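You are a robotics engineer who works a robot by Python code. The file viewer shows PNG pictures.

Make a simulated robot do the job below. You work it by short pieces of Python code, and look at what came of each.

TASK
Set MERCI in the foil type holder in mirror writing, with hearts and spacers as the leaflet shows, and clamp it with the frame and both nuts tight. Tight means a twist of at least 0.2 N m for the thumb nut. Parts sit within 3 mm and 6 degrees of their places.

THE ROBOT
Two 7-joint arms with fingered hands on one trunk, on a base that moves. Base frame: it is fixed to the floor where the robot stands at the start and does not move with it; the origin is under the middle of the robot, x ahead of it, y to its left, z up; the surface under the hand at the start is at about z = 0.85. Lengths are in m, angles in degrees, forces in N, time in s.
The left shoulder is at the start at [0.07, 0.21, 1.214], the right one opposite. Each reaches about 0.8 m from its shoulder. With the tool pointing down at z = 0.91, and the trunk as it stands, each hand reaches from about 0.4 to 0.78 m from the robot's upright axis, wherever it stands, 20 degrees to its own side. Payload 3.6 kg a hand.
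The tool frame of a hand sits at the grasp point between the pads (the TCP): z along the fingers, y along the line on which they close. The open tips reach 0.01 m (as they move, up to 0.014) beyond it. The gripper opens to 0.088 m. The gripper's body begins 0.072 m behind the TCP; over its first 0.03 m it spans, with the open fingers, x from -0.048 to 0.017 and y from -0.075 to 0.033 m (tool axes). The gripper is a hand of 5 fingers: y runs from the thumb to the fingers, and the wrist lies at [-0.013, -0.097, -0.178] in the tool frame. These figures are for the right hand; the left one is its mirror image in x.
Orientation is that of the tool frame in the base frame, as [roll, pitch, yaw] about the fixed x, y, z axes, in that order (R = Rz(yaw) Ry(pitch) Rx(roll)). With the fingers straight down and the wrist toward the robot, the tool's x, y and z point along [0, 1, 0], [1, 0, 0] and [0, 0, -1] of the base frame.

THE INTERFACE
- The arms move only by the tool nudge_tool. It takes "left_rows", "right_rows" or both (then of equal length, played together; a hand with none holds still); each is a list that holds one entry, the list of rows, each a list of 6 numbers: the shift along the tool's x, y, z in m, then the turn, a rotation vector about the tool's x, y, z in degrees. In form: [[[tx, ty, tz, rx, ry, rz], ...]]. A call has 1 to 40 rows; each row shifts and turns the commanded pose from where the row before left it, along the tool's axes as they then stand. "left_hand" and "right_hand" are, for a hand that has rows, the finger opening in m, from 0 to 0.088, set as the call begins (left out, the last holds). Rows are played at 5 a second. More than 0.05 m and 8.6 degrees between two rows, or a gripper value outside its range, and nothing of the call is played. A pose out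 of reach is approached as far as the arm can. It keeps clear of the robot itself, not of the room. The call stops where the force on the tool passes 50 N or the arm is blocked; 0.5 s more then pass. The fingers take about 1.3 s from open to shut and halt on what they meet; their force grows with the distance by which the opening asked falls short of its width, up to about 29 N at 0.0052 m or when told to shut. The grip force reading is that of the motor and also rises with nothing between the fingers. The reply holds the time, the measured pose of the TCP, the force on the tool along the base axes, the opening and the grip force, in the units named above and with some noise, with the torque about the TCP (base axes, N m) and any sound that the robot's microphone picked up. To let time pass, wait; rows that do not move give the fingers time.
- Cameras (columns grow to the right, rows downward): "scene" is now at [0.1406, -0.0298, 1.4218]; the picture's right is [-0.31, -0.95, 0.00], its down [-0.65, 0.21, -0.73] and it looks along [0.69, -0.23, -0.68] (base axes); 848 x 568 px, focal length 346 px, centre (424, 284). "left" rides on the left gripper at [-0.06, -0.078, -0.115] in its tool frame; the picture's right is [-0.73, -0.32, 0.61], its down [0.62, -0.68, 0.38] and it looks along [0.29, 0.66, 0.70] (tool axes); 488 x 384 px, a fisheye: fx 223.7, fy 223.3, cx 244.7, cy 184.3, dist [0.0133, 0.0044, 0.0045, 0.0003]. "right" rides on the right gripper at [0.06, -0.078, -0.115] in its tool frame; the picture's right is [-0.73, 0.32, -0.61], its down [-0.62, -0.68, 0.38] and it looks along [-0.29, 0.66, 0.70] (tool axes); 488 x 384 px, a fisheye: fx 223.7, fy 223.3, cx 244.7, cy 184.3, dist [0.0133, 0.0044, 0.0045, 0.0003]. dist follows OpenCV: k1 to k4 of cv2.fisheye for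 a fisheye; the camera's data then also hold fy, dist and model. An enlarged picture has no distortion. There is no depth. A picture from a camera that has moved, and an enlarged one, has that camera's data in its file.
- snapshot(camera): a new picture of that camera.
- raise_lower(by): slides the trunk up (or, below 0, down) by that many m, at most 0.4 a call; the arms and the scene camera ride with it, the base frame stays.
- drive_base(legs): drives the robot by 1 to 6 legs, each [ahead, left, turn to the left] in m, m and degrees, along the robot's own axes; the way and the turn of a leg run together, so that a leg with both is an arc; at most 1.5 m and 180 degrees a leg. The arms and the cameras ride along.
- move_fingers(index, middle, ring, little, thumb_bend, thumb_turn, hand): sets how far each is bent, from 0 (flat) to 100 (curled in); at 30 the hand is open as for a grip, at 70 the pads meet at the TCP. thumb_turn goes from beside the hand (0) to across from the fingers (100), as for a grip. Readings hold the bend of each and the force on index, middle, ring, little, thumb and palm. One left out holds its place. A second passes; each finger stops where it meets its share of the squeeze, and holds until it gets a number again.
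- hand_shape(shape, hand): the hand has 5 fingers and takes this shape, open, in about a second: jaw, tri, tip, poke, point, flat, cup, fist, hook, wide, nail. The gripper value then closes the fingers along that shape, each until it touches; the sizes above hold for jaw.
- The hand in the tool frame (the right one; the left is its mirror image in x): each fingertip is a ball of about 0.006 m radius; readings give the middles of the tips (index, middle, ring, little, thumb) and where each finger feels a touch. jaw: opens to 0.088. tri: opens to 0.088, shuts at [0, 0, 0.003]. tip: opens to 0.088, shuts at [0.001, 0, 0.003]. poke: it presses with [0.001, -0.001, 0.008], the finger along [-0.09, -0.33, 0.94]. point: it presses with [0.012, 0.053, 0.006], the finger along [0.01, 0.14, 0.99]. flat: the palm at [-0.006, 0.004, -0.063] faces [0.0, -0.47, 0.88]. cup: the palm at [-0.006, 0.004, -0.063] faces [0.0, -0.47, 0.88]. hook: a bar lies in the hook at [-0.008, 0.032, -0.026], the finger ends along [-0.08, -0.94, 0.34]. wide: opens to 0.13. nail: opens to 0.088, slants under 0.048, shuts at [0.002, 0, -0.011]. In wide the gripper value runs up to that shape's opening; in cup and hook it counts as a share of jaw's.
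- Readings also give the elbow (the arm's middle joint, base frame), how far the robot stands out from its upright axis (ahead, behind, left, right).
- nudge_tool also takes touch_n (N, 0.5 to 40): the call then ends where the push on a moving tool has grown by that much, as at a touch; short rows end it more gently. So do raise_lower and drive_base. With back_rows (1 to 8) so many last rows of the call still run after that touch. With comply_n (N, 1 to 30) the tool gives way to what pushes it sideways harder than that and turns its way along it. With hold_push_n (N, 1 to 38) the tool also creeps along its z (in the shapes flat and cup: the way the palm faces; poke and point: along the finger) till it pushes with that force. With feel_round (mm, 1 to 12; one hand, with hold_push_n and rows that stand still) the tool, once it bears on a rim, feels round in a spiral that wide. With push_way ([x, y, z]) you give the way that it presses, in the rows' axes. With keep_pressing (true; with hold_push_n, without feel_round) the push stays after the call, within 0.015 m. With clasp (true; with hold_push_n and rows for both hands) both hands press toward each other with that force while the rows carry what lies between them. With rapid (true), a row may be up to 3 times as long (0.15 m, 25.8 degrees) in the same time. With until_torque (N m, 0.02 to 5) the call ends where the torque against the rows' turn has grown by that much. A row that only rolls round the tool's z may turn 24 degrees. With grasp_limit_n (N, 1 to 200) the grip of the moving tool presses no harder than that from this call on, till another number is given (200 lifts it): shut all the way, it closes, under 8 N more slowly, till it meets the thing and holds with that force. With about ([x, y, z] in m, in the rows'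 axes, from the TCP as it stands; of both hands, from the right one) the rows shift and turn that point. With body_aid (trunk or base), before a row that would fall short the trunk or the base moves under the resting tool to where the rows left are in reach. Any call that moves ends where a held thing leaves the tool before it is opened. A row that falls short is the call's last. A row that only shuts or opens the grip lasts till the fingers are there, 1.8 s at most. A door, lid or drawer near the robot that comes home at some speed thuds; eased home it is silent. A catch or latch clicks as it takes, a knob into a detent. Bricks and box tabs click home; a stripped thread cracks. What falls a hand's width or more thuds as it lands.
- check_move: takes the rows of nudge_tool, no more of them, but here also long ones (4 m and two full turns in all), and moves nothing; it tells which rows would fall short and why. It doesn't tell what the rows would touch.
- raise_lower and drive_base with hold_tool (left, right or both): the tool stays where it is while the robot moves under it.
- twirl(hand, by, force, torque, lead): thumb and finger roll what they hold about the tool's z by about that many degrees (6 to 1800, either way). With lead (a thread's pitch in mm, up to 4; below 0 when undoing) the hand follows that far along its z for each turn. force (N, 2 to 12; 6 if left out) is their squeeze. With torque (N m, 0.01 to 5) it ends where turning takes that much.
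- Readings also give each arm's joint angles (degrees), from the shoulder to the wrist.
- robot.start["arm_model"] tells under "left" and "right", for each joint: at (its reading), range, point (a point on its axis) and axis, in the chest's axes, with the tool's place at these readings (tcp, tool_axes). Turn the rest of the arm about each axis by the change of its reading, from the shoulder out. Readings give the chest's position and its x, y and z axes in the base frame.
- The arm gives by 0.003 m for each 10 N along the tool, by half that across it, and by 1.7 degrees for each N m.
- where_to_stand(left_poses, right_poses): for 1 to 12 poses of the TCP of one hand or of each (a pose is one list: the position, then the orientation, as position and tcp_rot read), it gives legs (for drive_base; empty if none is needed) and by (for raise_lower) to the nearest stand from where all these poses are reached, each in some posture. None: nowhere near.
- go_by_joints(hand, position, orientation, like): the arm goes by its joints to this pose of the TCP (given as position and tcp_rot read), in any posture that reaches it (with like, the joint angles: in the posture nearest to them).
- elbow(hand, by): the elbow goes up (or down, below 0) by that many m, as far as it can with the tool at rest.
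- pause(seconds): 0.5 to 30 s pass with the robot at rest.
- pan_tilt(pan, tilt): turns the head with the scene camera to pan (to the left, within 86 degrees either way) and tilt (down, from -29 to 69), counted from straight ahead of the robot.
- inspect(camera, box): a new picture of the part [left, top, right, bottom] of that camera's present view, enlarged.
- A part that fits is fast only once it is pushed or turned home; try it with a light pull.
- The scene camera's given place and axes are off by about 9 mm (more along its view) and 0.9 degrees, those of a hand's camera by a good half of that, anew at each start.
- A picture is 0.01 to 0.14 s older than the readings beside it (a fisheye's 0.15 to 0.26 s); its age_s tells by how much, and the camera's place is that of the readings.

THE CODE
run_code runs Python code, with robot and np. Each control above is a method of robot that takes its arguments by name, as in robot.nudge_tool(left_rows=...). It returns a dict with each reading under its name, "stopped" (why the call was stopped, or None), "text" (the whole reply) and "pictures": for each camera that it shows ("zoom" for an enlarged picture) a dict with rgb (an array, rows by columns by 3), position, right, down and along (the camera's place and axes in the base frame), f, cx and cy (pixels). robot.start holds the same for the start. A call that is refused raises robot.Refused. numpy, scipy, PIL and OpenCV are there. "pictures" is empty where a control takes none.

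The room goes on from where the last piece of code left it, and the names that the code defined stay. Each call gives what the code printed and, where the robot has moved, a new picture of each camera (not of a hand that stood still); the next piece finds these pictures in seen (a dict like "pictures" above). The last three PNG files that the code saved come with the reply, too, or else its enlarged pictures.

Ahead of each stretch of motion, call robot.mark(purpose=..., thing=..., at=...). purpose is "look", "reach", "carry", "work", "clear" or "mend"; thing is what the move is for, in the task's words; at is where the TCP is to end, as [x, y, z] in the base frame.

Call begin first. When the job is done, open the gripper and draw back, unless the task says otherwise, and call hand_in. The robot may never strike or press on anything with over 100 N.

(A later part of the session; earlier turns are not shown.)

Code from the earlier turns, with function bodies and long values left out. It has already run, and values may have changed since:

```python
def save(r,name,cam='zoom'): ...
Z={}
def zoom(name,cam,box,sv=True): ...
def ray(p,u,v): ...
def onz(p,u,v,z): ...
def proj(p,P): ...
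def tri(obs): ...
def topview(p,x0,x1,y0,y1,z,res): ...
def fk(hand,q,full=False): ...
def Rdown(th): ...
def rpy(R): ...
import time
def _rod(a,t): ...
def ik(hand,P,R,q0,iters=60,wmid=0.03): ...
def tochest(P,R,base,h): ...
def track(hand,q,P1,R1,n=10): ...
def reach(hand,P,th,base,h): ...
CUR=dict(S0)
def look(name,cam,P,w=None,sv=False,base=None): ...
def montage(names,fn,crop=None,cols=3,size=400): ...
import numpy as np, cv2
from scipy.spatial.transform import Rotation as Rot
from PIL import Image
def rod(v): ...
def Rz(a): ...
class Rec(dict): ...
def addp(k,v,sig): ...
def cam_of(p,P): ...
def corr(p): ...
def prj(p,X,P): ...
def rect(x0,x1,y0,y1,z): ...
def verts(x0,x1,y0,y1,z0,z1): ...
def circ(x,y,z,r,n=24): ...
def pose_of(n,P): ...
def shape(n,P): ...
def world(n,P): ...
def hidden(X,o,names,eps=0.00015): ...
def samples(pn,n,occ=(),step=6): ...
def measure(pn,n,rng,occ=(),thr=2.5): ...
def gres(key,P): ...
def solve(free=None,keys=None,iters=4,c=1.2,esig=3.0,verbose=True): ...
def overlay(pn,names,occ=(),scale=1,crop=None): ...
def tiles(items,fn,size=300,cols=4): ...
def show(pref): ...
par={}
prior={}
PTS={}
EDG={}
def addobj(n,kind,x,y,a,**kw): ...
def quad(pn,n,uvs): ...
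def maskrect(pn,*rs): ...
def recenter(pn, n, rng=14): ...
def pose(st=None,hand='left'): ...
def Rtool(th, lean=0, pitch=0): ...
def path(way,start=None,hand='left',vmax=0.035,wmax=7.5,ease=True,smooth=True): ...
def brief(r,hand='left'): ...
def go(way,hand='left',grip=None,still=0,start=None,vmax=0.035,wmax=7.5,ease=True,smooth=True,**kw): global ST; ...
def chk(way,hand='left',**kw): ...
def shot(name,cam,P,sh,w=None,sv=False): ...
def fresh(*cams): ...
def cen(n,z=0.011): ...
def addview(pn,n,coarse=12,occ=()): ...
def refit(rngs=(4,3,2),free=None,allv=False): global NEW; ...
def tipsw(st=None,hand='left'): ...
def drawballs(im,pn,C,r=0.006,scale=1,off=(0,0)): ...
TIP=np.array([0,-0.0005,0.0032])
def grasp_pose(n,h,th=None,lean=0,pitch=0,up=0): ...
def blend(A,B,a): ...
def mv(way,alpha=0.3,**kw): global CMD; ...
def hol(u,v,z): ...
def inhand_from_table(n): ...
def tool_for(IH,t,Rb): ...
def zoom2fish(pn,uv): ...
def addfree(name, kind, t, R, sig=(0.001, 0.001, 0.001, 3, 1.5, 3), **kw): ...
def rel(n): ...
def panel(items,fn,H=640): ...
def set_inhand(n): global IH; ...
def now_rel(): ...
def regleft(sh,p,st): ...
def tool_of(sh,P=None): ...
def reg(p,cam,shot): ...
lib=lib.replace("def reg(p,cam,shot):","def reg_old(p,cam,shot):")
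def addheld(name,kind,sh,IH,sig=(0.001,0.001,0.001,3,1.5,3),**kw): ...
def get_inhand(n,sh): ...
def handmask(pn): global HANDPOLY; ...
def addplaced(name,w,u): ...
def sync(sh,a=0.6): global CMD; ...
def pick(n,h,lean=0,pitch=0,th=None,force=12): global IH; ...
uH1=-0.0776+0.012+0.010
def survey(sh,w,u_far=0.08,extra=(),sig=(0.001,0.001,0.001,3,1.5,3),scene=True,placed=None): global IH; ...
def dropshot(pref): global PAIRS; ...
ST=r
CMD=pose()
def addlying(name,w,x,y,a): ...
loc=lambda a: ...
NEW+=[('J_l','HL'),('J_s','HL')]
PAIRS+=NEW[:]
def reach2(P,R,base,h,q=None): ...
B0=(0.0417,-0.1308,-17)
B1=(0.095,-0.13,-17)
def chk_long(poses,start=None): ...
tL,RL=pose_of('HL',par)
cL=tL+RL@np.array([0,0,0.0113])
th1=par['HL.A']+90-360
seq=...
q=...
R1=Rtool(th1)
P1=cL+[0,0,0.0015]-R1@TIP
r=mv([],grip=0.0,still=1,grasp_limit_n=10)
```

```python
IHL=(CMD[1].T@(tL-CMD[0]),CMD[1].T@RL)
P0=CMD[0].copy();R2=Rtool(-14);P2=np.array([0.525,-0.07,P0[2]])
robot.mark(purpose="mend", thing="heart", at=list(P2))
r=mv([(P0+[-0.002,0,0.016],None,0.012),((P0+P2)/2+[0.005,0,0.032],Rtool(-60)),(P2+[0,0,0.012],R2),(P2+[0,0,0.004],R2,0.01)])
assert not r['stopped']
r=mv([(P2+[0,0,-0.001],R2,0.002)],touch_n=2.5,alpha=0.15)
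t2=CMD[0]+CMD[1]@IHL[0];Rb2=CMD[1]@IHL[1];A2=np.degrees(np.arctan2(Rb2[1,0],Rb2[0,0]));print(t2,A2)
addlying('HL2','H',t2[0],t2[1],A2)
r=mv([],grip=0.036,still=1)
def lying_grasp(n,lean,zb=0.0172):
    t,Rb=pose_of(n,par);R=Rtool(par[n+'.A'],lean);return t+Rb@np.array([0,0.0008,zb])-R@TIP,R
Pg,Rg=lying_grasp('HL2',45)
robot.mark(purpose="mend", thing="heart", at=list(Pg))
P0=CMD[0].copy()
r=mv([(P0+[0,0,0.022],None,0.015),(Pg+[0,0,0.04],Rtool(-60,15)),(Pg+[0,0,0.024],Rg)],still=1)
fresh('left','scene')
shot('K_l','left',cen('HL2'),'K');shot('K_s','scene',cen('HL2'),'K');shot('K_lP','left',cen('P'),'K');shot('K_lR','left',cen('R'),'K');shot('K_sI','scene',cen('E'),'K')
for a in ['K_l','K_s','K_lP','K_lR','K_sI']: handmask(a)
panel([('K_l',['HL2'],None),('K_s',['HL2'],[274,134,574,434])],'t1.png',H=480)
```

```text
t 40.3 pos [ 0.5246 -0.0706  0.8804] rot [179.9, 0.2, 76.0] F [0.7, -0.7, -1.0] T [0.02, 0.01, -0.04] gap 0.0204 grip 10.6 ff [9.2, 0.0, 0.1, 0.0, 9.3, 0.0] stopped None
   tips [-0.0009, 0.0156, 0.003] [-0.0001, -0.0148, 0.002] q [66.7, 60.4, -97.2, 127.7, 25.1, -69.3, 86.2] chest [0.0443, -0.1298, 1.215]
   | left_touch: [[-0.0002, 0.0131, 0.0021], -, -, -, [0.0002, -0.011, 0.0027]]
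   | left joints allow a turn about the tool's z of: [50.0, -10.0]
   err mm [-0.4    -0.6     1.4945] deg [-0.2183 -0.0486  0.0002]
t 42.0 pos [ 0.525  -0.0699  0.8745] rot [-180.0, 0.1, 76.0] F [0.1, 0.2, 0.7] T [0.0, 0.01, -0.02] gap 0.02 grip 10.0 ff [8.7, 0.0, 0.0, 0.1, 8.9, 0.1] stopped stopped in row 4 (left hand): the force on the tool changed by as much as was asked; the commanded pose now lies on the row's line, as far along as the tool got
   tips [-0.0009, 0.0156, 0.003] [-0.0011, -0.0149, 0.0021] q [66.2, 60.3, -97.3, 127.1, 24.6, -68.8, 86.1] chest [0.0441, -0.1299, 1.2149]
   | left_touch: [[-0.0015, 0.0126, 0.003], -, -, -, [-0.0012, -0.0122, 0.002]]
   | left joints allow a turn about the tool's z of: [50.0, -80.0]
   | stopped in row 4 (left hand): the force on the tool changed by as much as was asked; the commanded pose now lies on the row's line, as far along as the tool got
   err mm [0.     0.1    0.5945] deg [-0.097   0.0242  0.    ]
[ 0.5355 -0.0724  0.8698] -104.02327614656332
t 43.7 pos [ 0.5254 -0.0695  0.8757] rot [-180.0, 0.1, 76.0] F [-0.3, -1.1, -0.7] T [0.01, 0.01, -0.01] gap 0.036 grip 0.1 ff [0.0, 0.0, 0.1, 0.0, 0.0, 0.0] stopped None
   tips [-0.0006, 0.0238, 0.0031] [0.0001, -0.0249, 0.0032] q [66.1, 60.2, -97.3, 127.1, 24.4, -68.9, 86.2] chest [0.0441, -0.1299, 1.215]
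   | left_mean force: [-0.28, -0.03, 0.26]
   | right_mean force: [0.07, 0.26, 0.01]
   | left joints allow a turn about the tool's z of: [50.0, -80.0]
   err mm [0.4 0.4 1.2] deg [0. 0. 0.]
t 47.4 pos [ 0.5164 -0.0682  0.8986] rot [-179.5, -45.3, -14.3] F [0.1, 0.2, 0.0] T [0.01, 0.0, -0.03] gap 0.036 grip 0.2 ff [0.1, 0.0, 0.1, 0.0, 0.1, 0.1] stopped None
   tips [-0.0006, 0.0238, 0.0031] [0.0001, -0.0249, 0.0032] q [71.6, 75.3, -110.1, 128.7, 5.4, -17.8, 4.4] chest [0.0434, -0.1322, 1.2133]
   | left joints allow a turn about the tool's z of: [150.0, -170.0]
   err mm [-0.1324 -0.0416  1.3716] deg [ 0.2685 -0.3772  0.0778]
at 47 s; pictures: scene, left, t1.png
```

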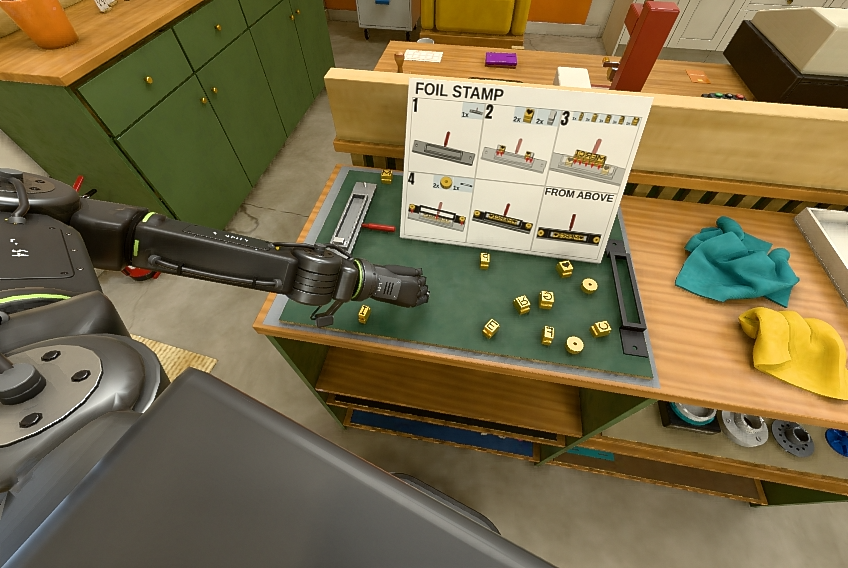

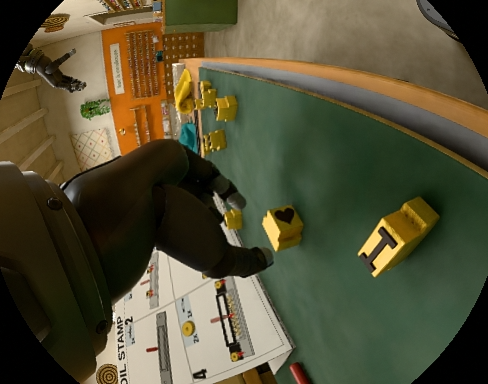

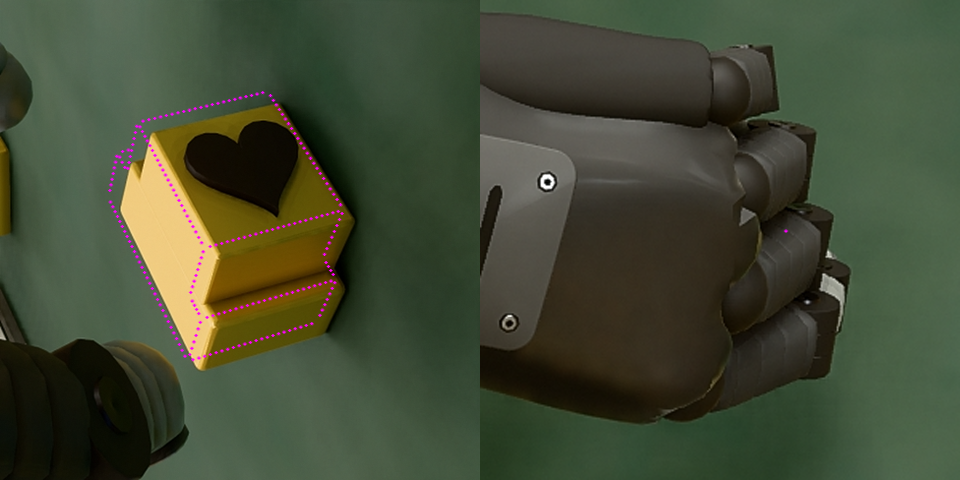

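```python
shot('K_lI','left',cen('I'),'K');handmask('K_lI')
addview('K_lI','I',14);addview('K_l','HL2',18);addview('K_lR','R',10);addview('K_sI','E',4)
refit(rngs=(6,4,3,2),free=lambda a:a.startswith('K_') or a.startswith('HL2'));show(['HL2.X','HL2.Y','K_l']);print(par['HL2.A'],(tool_of('K')[0]-CMD[0])*1000)
sync('K',0.8)
Pg,Rg=lying_grasp('HL2',45,0.0168)
r=mv([(Pg,Rg,0.008)],touch_n=4,still=1,alpha=0.15)
def precheck(sh,n,refs=()):
    fresh('left');pn=sh+'_l';shot(pn,'left',cen(n),sh);handmask(pn);addview(pn,n,14)
    for m in refs: shot(sh+'_l'+m,'left',cen(m),sh);handmask(sh+'_l'+m);addview(sh+'_l'+m,m,12)
    refit(rngs=(5,3,2),free=lambda a:a.startswith(sh+'_'))
    P,R=tool_of(sh);t,Rb=pose_of(n,par);c=Rb.T@(P+R@TIP-t)
    print('pinch centre in block (up,width,height) mm',c*1000,'pinch line',Rb.T@R[:,1],'tool-CMD',(P-CMD[0])*1000)
    panel([(pn,[n],None)],'t1.png',H=480);return c
precheck('L','HL2',['I']);
```

```text
K_lI I [10.1  9.  10. ]; K_l HL2 [11.6 12.  11. ]; K_lR R [ 13.2   2.  -10. ]; K_sI E [14.7  0.   0. ]; 
fit {'K_lI:I': (193, 0.39), 'K_l:HL2': (210, 0.34), 'K_lR:R': (52, 0.6), 'K_sI:E': (88, 0.26)}
HL2.X=535.98(0.19)  HL2.Y=-71.65(0.19)  K_left.t0=-1.02(0.17)  K_left.r0=0.02(0.05)  K_left.t1=-0.17(0.10)  K_left.r1=-0.08(0.04)  K_left.t2=-0.77(0.13)  K_left.r2=0.05(0.06)
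-104.5803330594958 [-0.8932 -1.1272  1.7929]
t 49.0 pos [ 0.5182 -0.0667  0.8723] rot [179.6, -44.8, -14.0] F [0.4, -0.1, -0.1] T [0.03, -0.02, 0.0] gap 0.036 grip 0.0 ff [0.0, 0.1, 0.0, 0.0, 0.0, 0.0] stopped None
   tips [-0.0006, 0.0238, 0.0031] [0.0001, -0.0249, 0.0032] q [63.6, 73.6, -105.4, 124.5, -2.1, -14.9, 9.4] chest [0.0434, -0.1323, 1.2133]
   | left joints allow a turn about the tool's z of: [150.0, -180.0]
   err mm [ 0.792   0.6345 -0.9161] deg [-0.2252  0.2637  0.298 ]
L_l HL2 [ 6. 14. -3.]; L_lI I [ 8.7  8.  -3. ]; 
fit {'L_l:HL2': (47, 0.61), 'L_lI:I': (205, 0.52)}
pinch centre in block (up,width,height) mm [-0.5669  0.6657 16.0027] pinch line [ 1.      0.006  -0.0027] tool-CMD [0.804  0.2583 0.0116]
at 49 s; pictures: scene, left, t1.png
```

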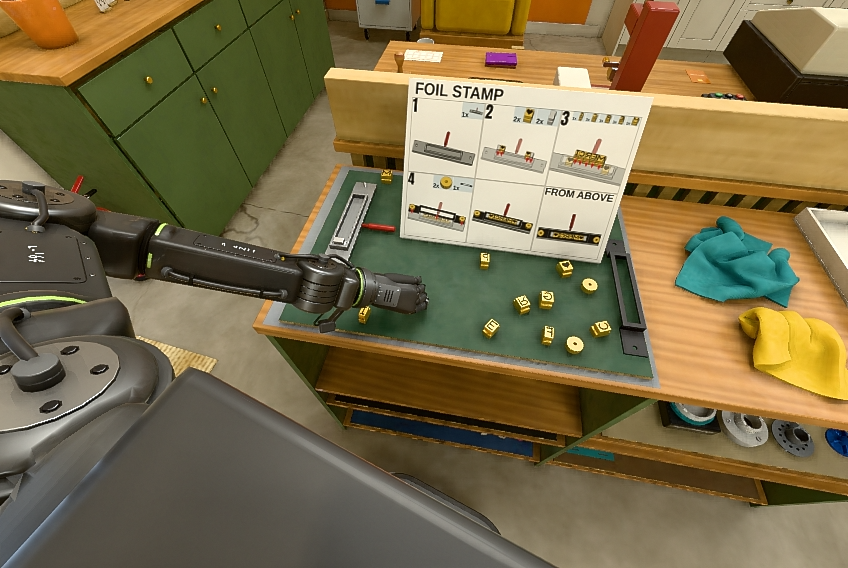

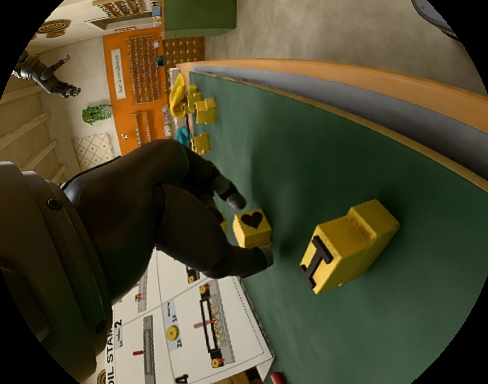

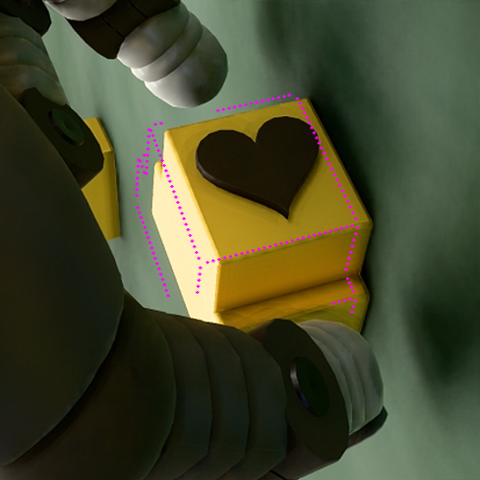

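```python
show(['K_l','L_l'])
panel([('K_l',['HL2'],None),('K_lI',['I'],None),('L_lI',['I'],None)],'t1.png',H=480)
print(recenter('L_l','HL2',26))
```

```text
K_left.t0=-1.02(0.17)  K_left.r0=0.02(0.05)  K_left.t1=-0.17(0.10)  K_left.r1=-0.08(0.04)  K_left.t2=-0.77(0.13)  K_left.r2=0.05(0.06)  L_left.t0=-0.09(0.09)  L_left.r0=0.06(0.04)  L_left.t1=0.31(0.07)  L_left.r1=-0.05(0.05)  L_left.t2=0.43(0.13)  L_left.r2=-0.03(0.06)
(np.float64(11.316861714223291), 16, 3)
at 49 s; pictures: t1.png
```

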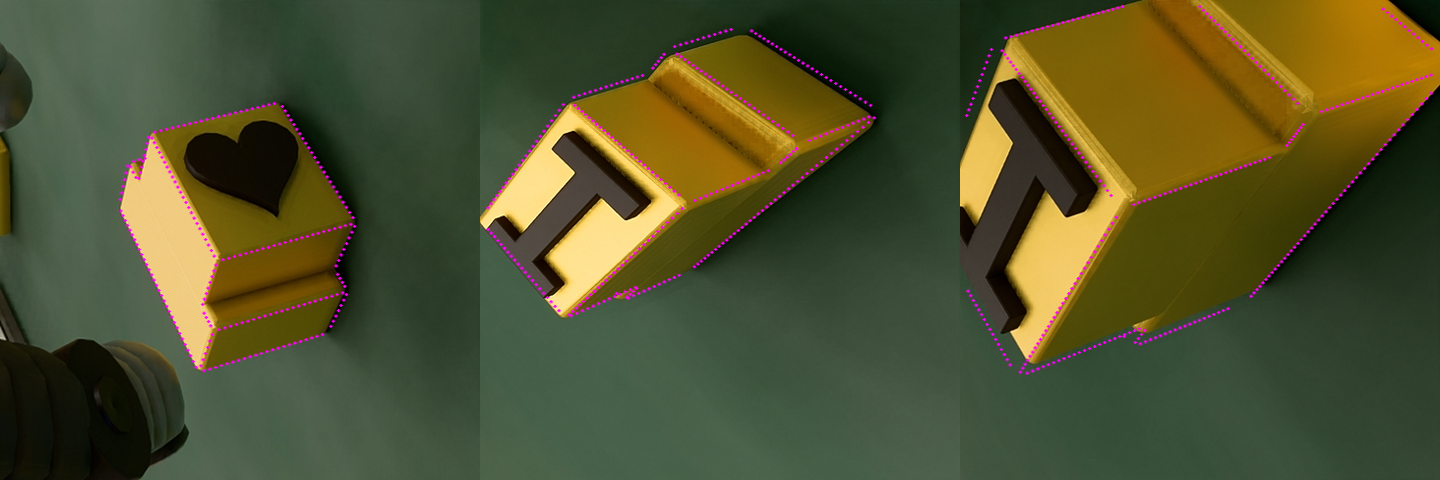

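```python
def corners(pn,n,uvs,k=1.0):
    _,pts=world(n,par);ks=['pp','pm','mm','mp'];pr=prj(Z[pn],np.array([pts[a] for a in ks]),par);d={}
    for uv in np.array(uvs,float)*k: d[ks[int(np.argmin(np.linalg.norm(pr-uv,axis=1)))]]=tuple(uv)
    PTS[(pn,n)]=d;EDG.pop((pn,n),None);NEW.append((pn,n))
k=488/480
corners('K_lI','I',[(90,103),(206,205),(84,316)],k);corners('L_lI','I',[(53,38),(174,198),(73,364)],k);corners('L_l','HL2',[(165,131),(308,99),(371,220),(220,263)],k)
corners('K_l','HL2',[(152,134),(279,104),(352,220),(219,257)],k)
refit(rngs=(10,7,5,3,2),allv=False)
refit(rngs=(2.5,),allv=True)
show(['left.','scene.','K_l','L_l','z0','HO','I.','lb','lt','ht','hb','w.I','w.H'])
def pinch_in(sh,n):
    P,R=tool_of(sh);t,Rb=pose_of(n,par);c=Rb.T@(P+R@TIP-t)
    print('pinch centre in block (up,width,height) mm',c*1000,'pinch line',Rb.T@R[:,1],'tool-CMD',(P-CMD[0])*1000,'tool-read',(P-pose()[0])*1000);return c
pinch_in('L','HL2')
panel([('L_l',['HL2'],None),('K_lI',['I'],None),('L_lI',['I'],None)],'t1.png',H=480)
```

```text
fit {'K_lI:I': (237, 0.71), 'L_lI:I': (251, 0.5), 'L_l:HL2': (104, 0.67), 'K_l:HL2': (216, 0.49)}

fit {}
scene.t0=7.55(0.64)  scene.r0=0.53(0.05)  scene.t1=-2.54(0.60)  scene.r1=-0.30(0.06)  scene.t2=-15.81(0.79)  scene.r2=-0.46(0.06)  left.t0=0.26(0.24)  left.r0=0.37(0.05)  left.t1=1.10(0.24)  left.r1=-0.16(0.04)  left.t2=-3.69(0.36)  left.r2=0.63(0.05)  z0=859.18(0.34)  lb=27.67(0.06)  lt=20.76(0.05)  hb=10.79(0.06)  ht=21.61(0.06)  w.H=19.72(0.06)  w.I=11.60(0.05)  I.x=465.89(0.27)  I.y=13.27(0.27)  I.a=-9.16(0.12)  HO.x=688.67(0.36)  HO.y=101.70(0.34)  HO.a=-1.04(0.06)  K_left.t0=-0.26(0.27)  K_left.r0=-0.03(0.05)  K_left.t1=-0.32(0.23)  K_left.r1=-0.03(0.05)  K_left.t2=-0.57(0.23)  K_left.r2=-0.02(0.06)  L_left.t0=-0.71(0.25)  L_left.r0=0.03(0.05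)  L_left.t1=0.49(0.23)  L_left.r1=-0.00(0.05)  L_left.t2=-0.47(0.23)  L_left.r2=0.02(0.06)
pinch centre in block (up,width,height) mm [-1.1011  2.4352 17.0072] pinch line [ 0.9999  0.0048 -0.0107] tool-CMD [0.5599 0.9518 0.8075] tool-read [-0.1133  0.4125  1.5862]
at 49 s; pictures: t1.png
```

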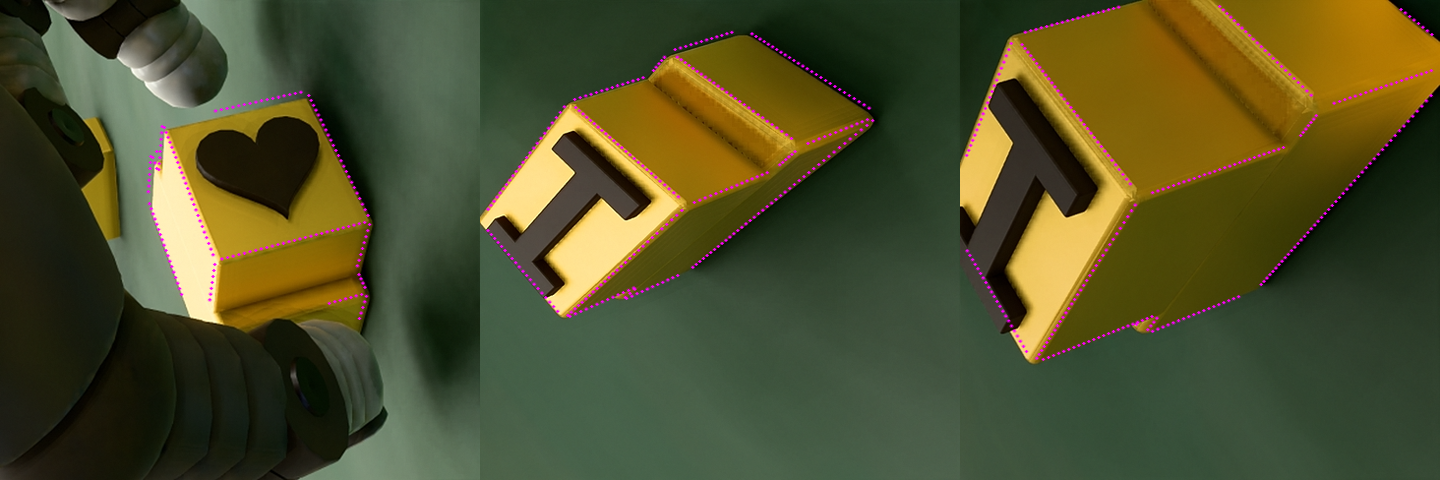

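```python
lib=lib.replace("    I,Tt,uv,d=samples(pn,n,occ)\n    if len(I)==0: EDG.pop((pn,n),None);return 0\n","    I,Tt,uv,d=samples(pn,n,occ)\n    if len(I)==0: EDG.pop((pn,n),None);return 0\n    sg=world(n,par)[0];o_,R_=cam_of(p,par);ppm=p['f']*0.001/np.median((sg[I].mean(1)-o_)@R_[:,2]);fac=np.sqrt(1+(0.17*ppm)**2)/1.1;rng=np.round(rng*fac*2)/2\n")
lib=lib.replace("np.clip(g1[ok]/12,0.3,1))","np.clip(g1[ok]/12,0.3,1)/fac)")
exec(lib)
for pn,n in [('K_lI','I'),('L_lI','I'),('L_l','HL2'),('K_l','HL2')]: NEW.append((pn,n))
refit(rngs=(5,4,3),allv=False);refit(rngs=(2.5,2),allv=True)
show(['left.','K_l','L_l','z0','HO','I.','lb','lt','ht','hb','w.I','w.H'])
pinch_in('L','HL2')
panel([('L_l',['HL2'],None),('K_lI',['I'],None),('L_lI',['I'],None)],'t1.png',H=480)
```

```text
fit {'K_lI:I': (266, 0.68), 'L_lI:I': (292, 0.45), 'L_l:HL2': (137, 0.88), 'K_l:HL2': (220, 0.37)}

fit {}
left.t0=0.34(0.25)  left.r0=0.35(0.05)  left.t1=1.05(0.24)  left.r1=-0.18(0.04)  left.t2=-3.67(0.37)  left.r2=0.62(0.05)  z0=859.23(0.35)  lb=27.69(0.06)  lt=20.72(0.05)  hb=10.77(0.08)  ht=21.62(0.07)  w.H=19.68(0.07)  w.I=11.62(0.07)  I.x=465.86(0.27)  I.y=13.31(0.27)  I.a=-9.53(0.17)  HO.x=688.57(0.37)  HO.y=101.78(0.35)  HO.a=-1.03(0.06)  K_left.t0=-0.13(0.28)  K_left.r0=-0.04(0.05)  K_left.t1=-0.36(0.24)  K_left.r1=-0.06(0.05)  K_left.t2=-0.50(0.25)  K_left.r2=-0.01(0.06)  L_left.t0=-0.66(0.26)  L_left.r0=0.00(0.06)  L_left.t1=0.55(0.24)  L_left.r1=-0.01(0.06)  L_left.t2=-0.30(0.26)  L_left.r2=-0.00(0.07)
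pinch centre in block (up,width,height) mm [-0.9527  2.3609 16.5837] pinch line [ 0.9998  0.0051 -0.0196] tool-CMD [0.7419 0.8855 0.7602] tool-read [0.0688 0.3462 1.5389]
at 49 s; pictures: t1.png
```

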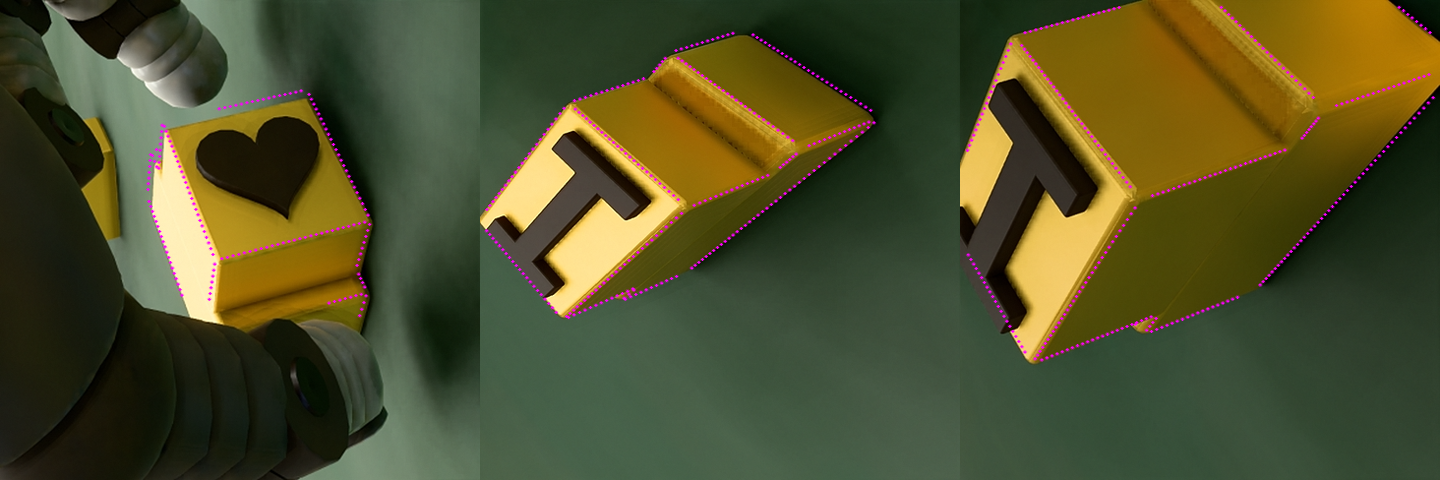

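```python
time.sleep(0.5)
fresh('left');shot('L2_l','left',cen('HL2'),'L2');handmask('L2_l')
a,b=Z['L_l'],Z['L2_l']
print(a['position'],b['position'],a['age_s'],b['age_s'],a['f'],b['f'],a['cx'],b['cx'],a['cy'],b['cy'])
print('mean diff',np.abs(a['rgb'].astype(int)-b['rgb']).mean())
_,pts=world('HL2',par);print({k:prj(a,v[None],par)[0].round(1) for k,v in pts.items()})
Image.fromarray(np.hstack([cv2.resize(z['rgb'][60:380,100:420],None,fx=2,fy=2,interpolation=cv2.INTER_CUBIC) for z in (a,b)])).save('t1.png')
```

```text
[0.4176 0.0396 0.9113] [0.4176 0.0396 0.9113] 0.223 0.223 1255.1 1253.2 220.8 214.5 -37.7 -37.7
mean diff 8.857152255218132
{'c': array([267.8, 172. ]), 'pp': array([164.8, 122.8]), 'pm': array([311.4,  90.7]), 'mm': array([376.4, 223.8]), 'mp': array([218.3, 264.2])}
at 49 s; pictures: t1.png
```

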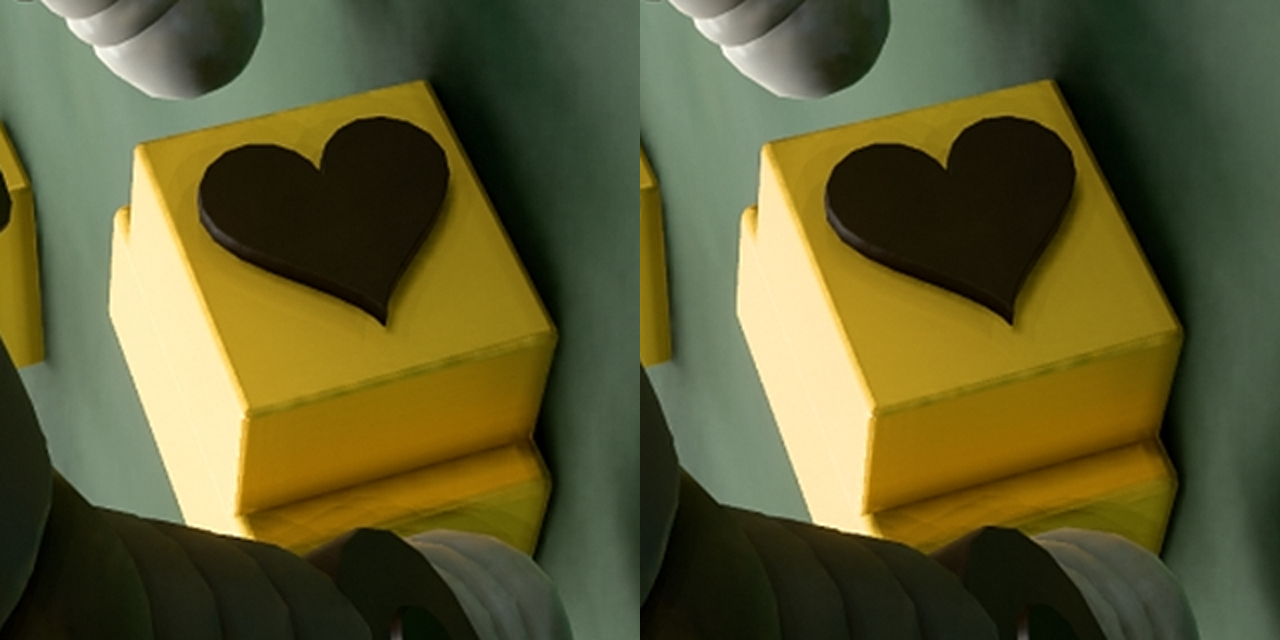

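```python
for kk in [('K_lI','I'),('L_lI','I'),('L_l','HL2'),('K_l','HL2')]: EDG.pop(kk,None);PTS.pop(kk,None)
PAIRS=[p for p in PAIRS if p not in [('K_lI','I'),('L_lI','I')]]
solve(iters=2);show(['left.','z0','I.','HO'])
PTS[('L_l','HL2')]=dict(pp=(168,133),pm=(312.3,100.7),mm=(377.3,226),mp=(223.3,266.7))
PTS[('K_l','HL2')]=dict(pp=(152*k,134*k),pm=(279*k,104*k),mm=(352*k,220*k),mp=(219*k,257*k))
solve(free=lambda a:a[:2] in('K_','L_') or a.startswith('HL2'),iters=4);print(par['HL2.A'],gres(('p','L_l','HL2'),par)*2,gres(('p','K_l','HL2'),par)*2)
NEW=[('L_l','HL2'),('K_l','HL2')];refit(rngs=(3,2),free=lambda a:a[:2] in('K_','L_') or a.startswith('HL2'));print(par['HL2.A']);show(['K_l','L_l'])
pinch_in('L','HL2')
panel([('L_l',['HL2'],None),('K_l',['HL2'],None),('L_lI',['I'],None)],'t1.png',H=480)
```

```text
n 17439 median|r| 0.255
left.t0=0.51(0.27)  left.r0=0.36(0.06)  left.t1=0.93(0.29)  left.r1=-0.20(0.05)  left.t2=-3.80(0.41)  left.r2=0.62(0.06)  z0=859.64(0.42)  I.x=465.63(0.29)  I.y=13.37(0.28)  I.a=-9.00(0.34)  HO.x=688.15(0.40)  HO.y=101.83(0.36)  HO.a=-1.01(0.07)
n 17455 median|r| 0.255
-101.52649167379265 [-2.285  -0.4855  0.3789 -0.7146  2.0888  0.7209 -3.2856  0.8652] [-3.3063  0.843  -0.4927 -0.4164  5.2941 -0.9576 -1.129   0.7242]

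fit {'L_l:HL2': (139, 0.22), 'K_l:HL2': (196, 0.39)}
-102.63904308284228
K_left.t0=-0.22(0.26)  K_left.r0=0.02(0.06)  K_left.t1=0.44(0.31)  K_left.r1=-0.09(0.05)  K_left.t2=-0.76(0.40)  K_left.r2=0.05(0.06)  L_left.t0=-1.17(0.22)  L_left.r0=-0.05(0.07)  L_left.t1=0.12(0.30)  L_left.r1=-0.06(0.06)  L_left.t2=0.01(0.40)  L_left.r2=-0.02(0.07)
pinch centre in block (up,width,height) mm [ 0.2032  2.4036 16.4483] pinch line [0.9995 0.006  0.0296] tool-CMD [0.6342 0.3044 1.2245] tool-read [-0.0389 -0.2349  2.0032]
at 49 s; pictures: t1.png
```

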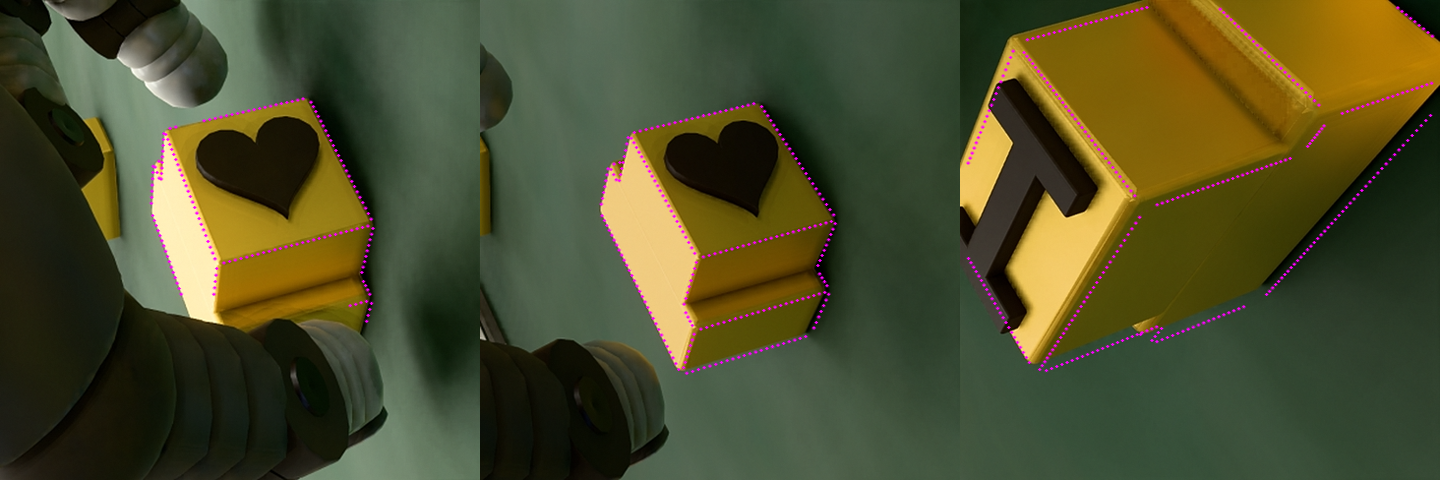

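```python
for kk in [('K_l','HL2')]: EDG.pop(kk,None);PAIRS.remove(kk)
sync('L',0.7)
IH=get_inhand('HL2','L')
r=mv([],grip=0.0,still=1,grasp_limit_n=11)
Pt,Rt=tool_for(IH,np.array([0.52,-0.07,par['z0']+0.005]),Rz(-65));print(Pt,rpy(Rt))
robot.mark(purpose="mend", thing="heart", at=list(Pt-[0,0,0.005]))
P0=CMD[0].copy()
r=mv([(P0+[0,0,0.012],None,0.008),(P0+[0,0,0.022],Rtool(-85,5)),(Pt+[0,0,0.004],Rt),(Pt,Rt,0.005)],still=2)
fresh('left','scene');regleft('M',CUR['left'],ST);addheld('H@M','block','M',IH,w='H',sig=(0.001,0.001,0.001,5,2,2))
shot('M_l','left',cen('H@M'),'M');shot('M_s','scene',cen('H@M'),'M');handmask('M_l');handmask('M_s')
panel([('M_l',['H@M'],None),('M_s',['H@M'],[324,184,524,384])],'t1.png',H=480)
```

```text
t 51.0 pos [ 0.518  -0.0665  0.8718] rot [179.6, -44.8, -14.0] F [-0.2, 0.4, 0.5] T [0.05, 0.01, 0.03] gap 0.0157 grip 11.2 ff [10.6, 0.0, 0.0, 0.0, 10.5, 0.0] stopped None
   tips [0.0004, 0.0141, 0.0032] [0.0007, -0.0156, 0.0028] q [63.4, 73.6, -105.3, 124.5, -2.3, -14.9, 9.5] chest [0.0432, -0.1323, 1.2133]
   | left_mean force: [0.02, -0.11, 0.03]
   | left_touch: [[0.0002, 0.0102, 0.003], -, -, -, [0.0005, -0.0107, 0.0032]]
   | right_mean force: [-0.12, 0.03, 0.01]
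   | left joints allow a turn about the tool's z of: [150.0, -180.0]
   err mm [ 0.0292  0.5262 -2.1358] deg [0.0001 0.1348 0.1127]
[ 0.5245 -0.0686  0.8834] [177.598   45.0782  23.6422]
t 55.1 pos [ 0.5253 -0.0676  0.88  ] rot [177.4, 44.9, 23.3] F [1.0, 0.9, -1.0] T [-0.01, 0.01, -0.01] gap 0.0162 grip 11.0 ff [10.2, 0.0, 0.0, 0.0, 10.3, 0.1] stopped None
   tips [0.0004, 0.0141, 0.0032] [0.0002, -0.0138, 0.0019] q [66.8, 59.0, -97.7, 83.5, 148.6, -52.8, -45.6] chest [0.043, -0.1294, 1.2155]
   | left_mean force: [-0.19, 0.15, -0.95]
   | left_touch: [[0.0, 0.0098, 0.003], -, -, -, [0.0, -0.0111, 0.0025]]
   | right_mean force: [0.33, -0.15, 0.17]
   | left joints allow a turn about the tool's z of: [30.0, -150.0]
   err mm [ 0.8017  0.9893 -3.3615] deg [-0.0575 -0.2192 -0.2022]
at 55 s; pictures: scene, left, t1.png
```

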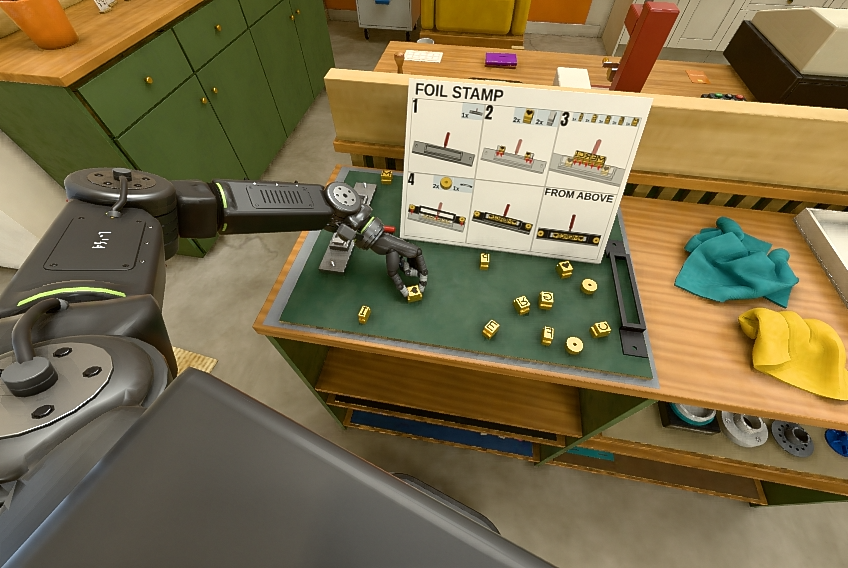

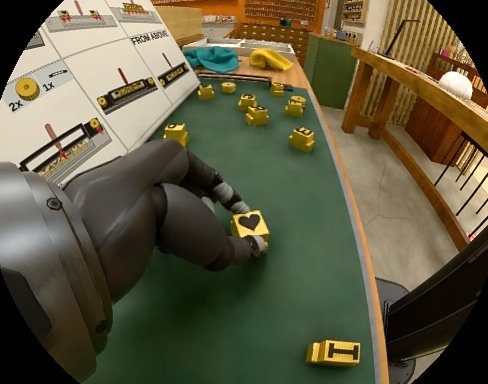

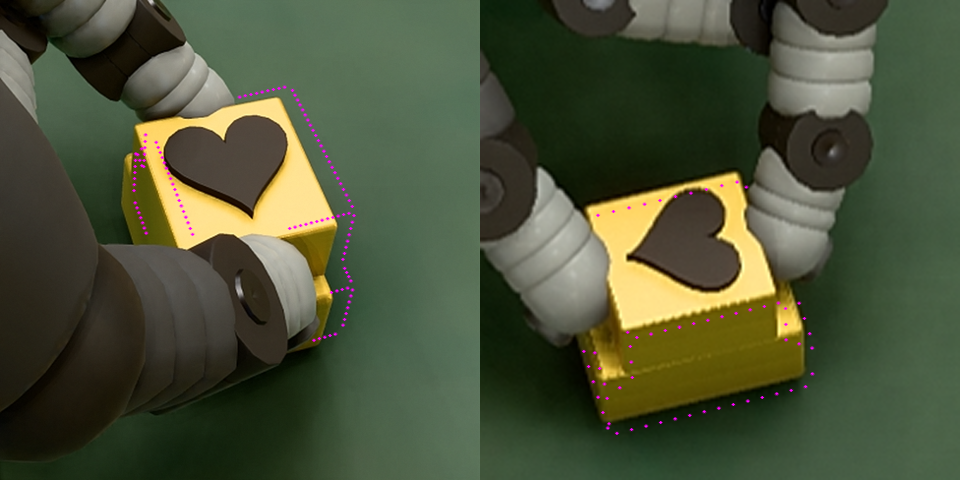

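```python
for kk in [('L_l','HL2')]: EDG.pop(kk,None);PTS.pop(kk,None);PAIRS.remove(kk)
dropshot('K_');
addview('M_l','H@M',20);addview('M_s','H@M',6)
for m in ['I','E']: shot('M_l'+m,'left',cen(m),'M');handmask('M_l'+m);addview('M_l'+m,m,12)
shot('M_sE','scene',cen('E'),'M');addview('M_sE','E',4)
for a in 'xyz': prior['H@M.'+a]=(0,0.002)
refit(rngs=(5,3,2),free=lambda a:a.startswith('M_') or a.startswith('H@M'))
IH=get_inhand('H@M','M');t,Rb=pose_of('H@M',par);print('block',t,'above mat',(t[2]-par['z0'])*1000,'up',Rb[:,2],'yaw',np.degrees(np.arctan2(Rb[1,0],Rb[0,0])),'tool-read',(tool_of('M')[0]-pose()[0])*1000)
panel([('M_l',['H@M'],None),('M_s',['H@M'],[324,184,524,384])],'t1.png',H=400)
assert Rb[2,2]>0.997
CMD=tool_of('M');yaw=np.degrees(np.arctan2(Rb[1,0],Rb[0,0]))
Pt,Rt=tool_for(IH,np.array([t[0],t[1],par['z0']-0.002]),Rz(yaw))
r=mv([(Pt,Rt,0.0015)],touch_n=2.5,still=1,alpha=0.15)
tb=CMD[0]+CMD[1]@IH[0];addobj('H3','block',tb[0],tb[1],yaw,w='H')
r=mv([],grip=0.033,still=1)
TIP=np.array([0,-0.0004,0.0029])
Pg,Rg=grasp_pose('H3',0.0178)
robot.mark(purpose="mend", thing="heart", at=list(Pg))
r=mv([(Pg,Rg)],still=3,wmax=7)
precheck('N','H3',['E']);
```

```text
M_l H@M [ 11.3 -16.   10. ]; M_s H@M [14.6 -3.  -4. ]; M_lI I [14.3  0.  -1. ]; M_lE E [14.  1.  4.]; M_sE E [14.7 -1.   0. ]; 
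fit {'M_l:H@M': (78, 0.24), 'M_s:H@M': (59, 0.32), 'M_lI:I': (177, 0.28), 'M_lE:E': (115, 0.31), 'M_sE:E': (88, 0.19)}
block [ 0.523  -0.0689  0.8608] above mat 1.1367000185292797 up [-0.0209  0.0008  0.9998] yaw -66.6401641319655 tool-read [ 0.12   -0.3878  1.0915]
t 56.5 pos [ 0.5238 -0.068   0.8787] rot [178.5, 45.9, 23.9] F [-0.8, -0.6, 1.0] T [0.01, 0.02, 0.02] gap 0.0162 grip 11.2 ff [10.3, 0.1, 0.1, 0.0, 10.5, 0.1] stopped None
   tips [-0.0005, 0.0129, 0.0029] [-0.0006, -0.0148, 0.0018] q [63.1, 58.4, -92.5, 82.1, 145.7, -55.1, -43.1] chest [0.0426, -0.1295, 1.2151]
   | left_touch: [[-0.0002, 0.0104, 0.0033], -, -, -, [0.0002, -0.0103, 0.0013]]
   | left joints allow a turn about the tool's z of: [30.0, -140.0]
   err mm [-2.0433  0.0046  0.7998] deg [ 0.3536  0.0421 -0.2313]
t 58.1 pos [ 0.5237 -0.0683  0.8783] rot [178.5, 45.9, 23.9] F [0.1, -0.1, 0.6] T [0.0, 0.06, 0.02] gap 0.0327 grip 0.0 ff [0.0, 0.1, 0.0, 0.1, 0.1, 0.0] stopped None
   tips [0.0003, 0.0221, 0.0028] [0.0003, -0.0229, 0.003] q [63.1, 58.3, -92.6, 82.2, 145.7, -55.0, -43.0] chest [0.0429, -0.1294, 1.215]
   | left_mean force: [-0.21, 0.0, 0.35]
   | right_mean force: [0.07, 0.07, 0.19]
   | left joints allow a turn about the tool's z of: [30.0, -140.0]
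   err mm [-1.8368 -0.2961  0.2798] deg [ 0.3006  0.0358 -0.1966]
t 60.5 pos [ 0.5225 -0.0695  0.8808] rot [-179.6, 0.0, 23.4] F [0.1, 0.5, -0.5] T [0.01, 0.01, 0.02] gap 0.0327 grip 0.0 ff [0.1, 0.0, 0.1, 0.1, 0.1, 0.1] stopped None
   tips [0.0003, 0.0221, 0.0028] [0.0003, -0.0229, 0.003] q [81.2, 66.7, -110.0, 117.7, 66.4, -30.6, 9.9] chest [0.0434, -0.1304, 1.213]
   | left_mean force: [-0.23, -0.07, 0.35]
   | right_mean force: [-0.15, -0.08, -0.39]
   | left joints allow a turn about the tool's z of: [0.0, -140.0]
   err mm [-0.3347 -0.3037  0.4593] deg [0.3672 0.1587 0.0402]
N_l H3 [12. 12. -5.]; N_lE E [13.5  5.  -3. ]; 
fit {'N_l:H3': (163, 0.58), 'N_lE:E': (121, 0.24)}
pinch centre in block (up,width,height) mm [ 0.0042  0.1029 18.128 ] pinch line [ 1.     -0.0008 -0.0067] tool-CMD [0.202  0.1094 0.1875]
at 61 s; pictures: scene, left, t1.png
```

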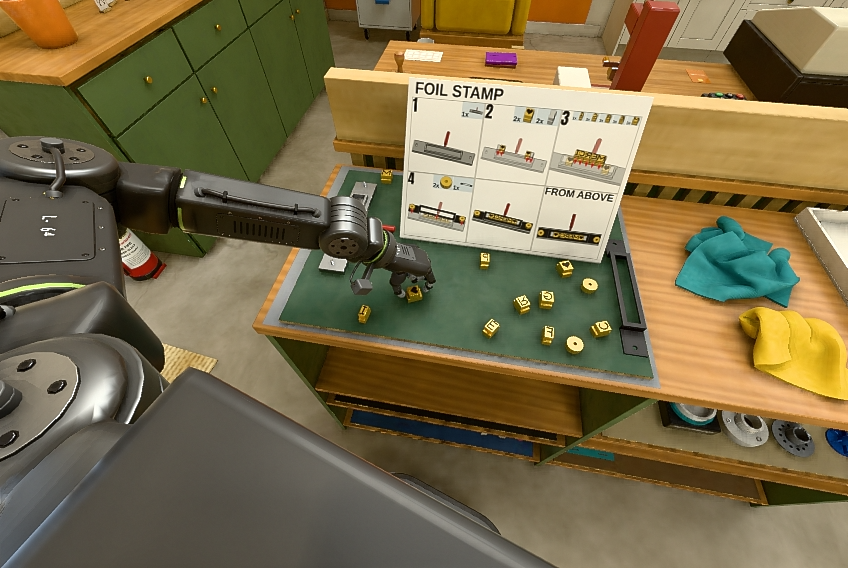

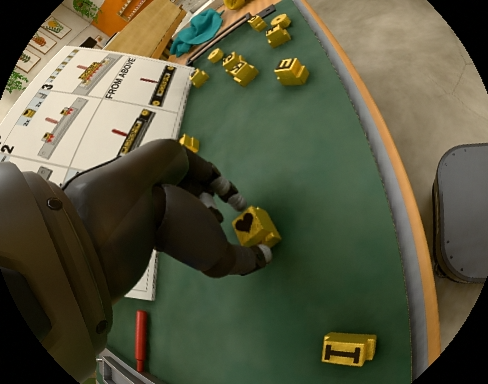

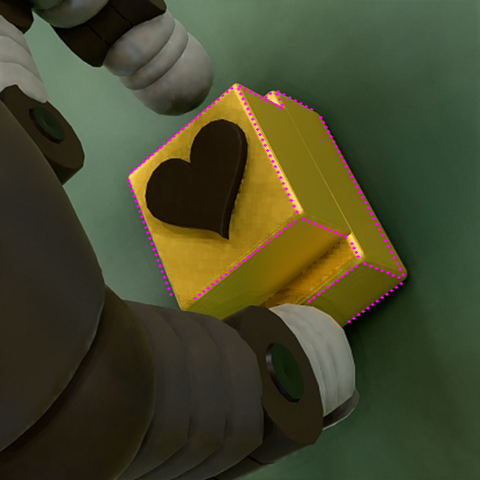

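```python
shot('N_lI','left',cen('I'),'N');addview('N_lI','I',12);NEW.append(('N_l','H3'))
refit(rngs=(4,3,2),free=lambda a:a.startswith('N_') or a.startswith('H3'));c=pinch_in('N','H3')
assert c[2]<0.019
def grab(sh,n,force=11):
    global IH
    sync(sh,0.6);IH=get_inhand(n,sh)
    r=mv([],grip=0.0,still=1,grasp_limit_n=force);assert 0.013<r['left_finger_gap']<0.022
def carry(u,du,thing,mid=None,hover=0.0335,lift=0.02,apex=0.045,vmax=0.035):
    Rb=Rz(par['HO.a']-90);Pt,Rt=tool_for(IH,hol(u+du,0,hover),Rb)
    robot.mark(purpose="carry", thing=thing, at=list(tool_for(IH,hol(u,0,0.012),Rb)[0]))
    P0=CMD[0].copy();d=(P0-Pt)*[1,1,0];d/=np.linalg.norm(d)
    m=mid or [(np.r_[(P0*0.5+Pt*0.5)[:2],Pt[2]+apex-0.02],blend(CMD,(Pt,Rt),0.5)[1])]
    way=[(P0+[0,0,lift],None,0.012)]+m+[(Pt+d*0.01+[0,0,0.012],Rt),(Pt,Rt,0.01)]
    r=mv(way,still=3,vmax=vmax);assert not r['stopped'];return r
grab('N','H3')
carry(uH1,0.003,'heart')
survey('O','H',extra=['I'],placed=['S1p'])
```

```text
N_lI I [14.6 -3.  -3. ]; 
fit {'N_lI:I': (203, 0.32), 'N_l:H3': (174, 0.32)}
pinch centre in block (up,width,height) mm [ 0.2044  0.5039 18.0861] pinch line [ 0.9996 -0.0285 -0.0063] tool-CMD [-0.0779  0.4211  0.1458] tool-read [ 0.1563  0.6337 -0.1758]
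t 62.2 pos [ 0.5224 -0.0694  0.8805] rot [-179.6, 0.0, 23.4] F [-0.3, -0.2, 0.5] T [0.03, -0.02, 0.01] gap 0.0168 grip 11.1 ff [11.2, 0.1, 0.0, 0.1, 10.9, 0.0] stopped None
   tips [0.0006, 0.0135, 0.003] [0.0004, -0.0152, 0.0017] q [81.1, 66.7, -110.0, 117.6, 66.4, -30.6, 9.9] chest [0.0434, -0.1304, 1.213]
   | left_mean force: [0.03, -0.28, -0.1]
   | left_touch: [[0.0002, 0.0097, 0.0031], -, -, -, [-0.0003, -0.0112, 0.002]]
   | right_mean force: [-0.06, -0.13, -0.14]
   | left joints allow a turn about the tool's z of: [0.0, -140.0]
   err mm [-0.2875 -0.3653 -0.0659] deg [0.1269 0.0448 0.0311]
t 65.2 pos [0.6354 0.1026 0.9131] rot [-179.8, 0.2, -2.7] F [0.3, -0.5, -0.5] T [0.01, 0.04, -0.03] gap 0.0167 grip 11.3 ff [10.1, 0.0, 0.0, 0.1, 10.1, 0.0] stopped None
   tips [0.0006, 0.0135, 0.003] [0.0004, -0.0152, 0.0017] q [79.5, 67.9, -98.2, 72.2, 130.7, -64.4, -86.4] chest [0.0425, -0.1295, 1.2154]
   | left_mean force: [-0.15, -0.08, -1.06]
   | left_touch: [[-0.0005, 0.0102, 0.0031], -, -, -, [0.0, -0.0115, 0.0016]]
   | right_mean force: [0.19, -0.28, -0.03]
   | left joints allow a turn about the tool's z of: [20.0, -50.0]
   err mm [-0.6358  0.4706 -1.0242] deg [-0.1542  0.192  -0.0533]
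O_ln HO [12.6 -2.  -1. ]; O_lf HO [14.  1.  0.]; O_sb HO [12.3  0.   0. ]; O_lI I [14.3 -3.   4. ]; 
fit {'O_ln:HO': (205, 0.24), 'O_lf:HO': (277, 0.37), 'O_sb:HO': (490, 0.28), 'O_lI:I': (102, 0.45)}
O_lb HO [12.2 -1.  -2. ]; O_lb H@O [13. -1.  6.]; O_sb H@O [13.6 -1.  -1. ]; O_lb S1p [11.4  0.  -1. ]; O_sb S1p [10.1  0.   0. ]; 
fit {'O_lb:HO': (168, 0.53), 'O_lb:H@O': (149, 0.24), 'O_sb:H@O': (47, 0.41), 'O_lb:S1p': (115, 0.33), 'O_sb:S1p': (40, 0.48)}
IH [ 0.0165 -1.0837 21.0553] [-179.6511    0.206    88.6641]
held (array([-52.9141,   1.3799,  33.6418]), array([ -0.0424,  -0.0325, -90.4303]))
tool-CMD [-0.5417  0.6974  0.5161] tool-read [-0.0967  0.3679  1.2331]
S1p (array([-71.4026,   0.3193,  12.2484]), array([ -0.005 ,   0.0214, -89.894 ]))
at 65 s; pictures: scene, left, t1.png
```

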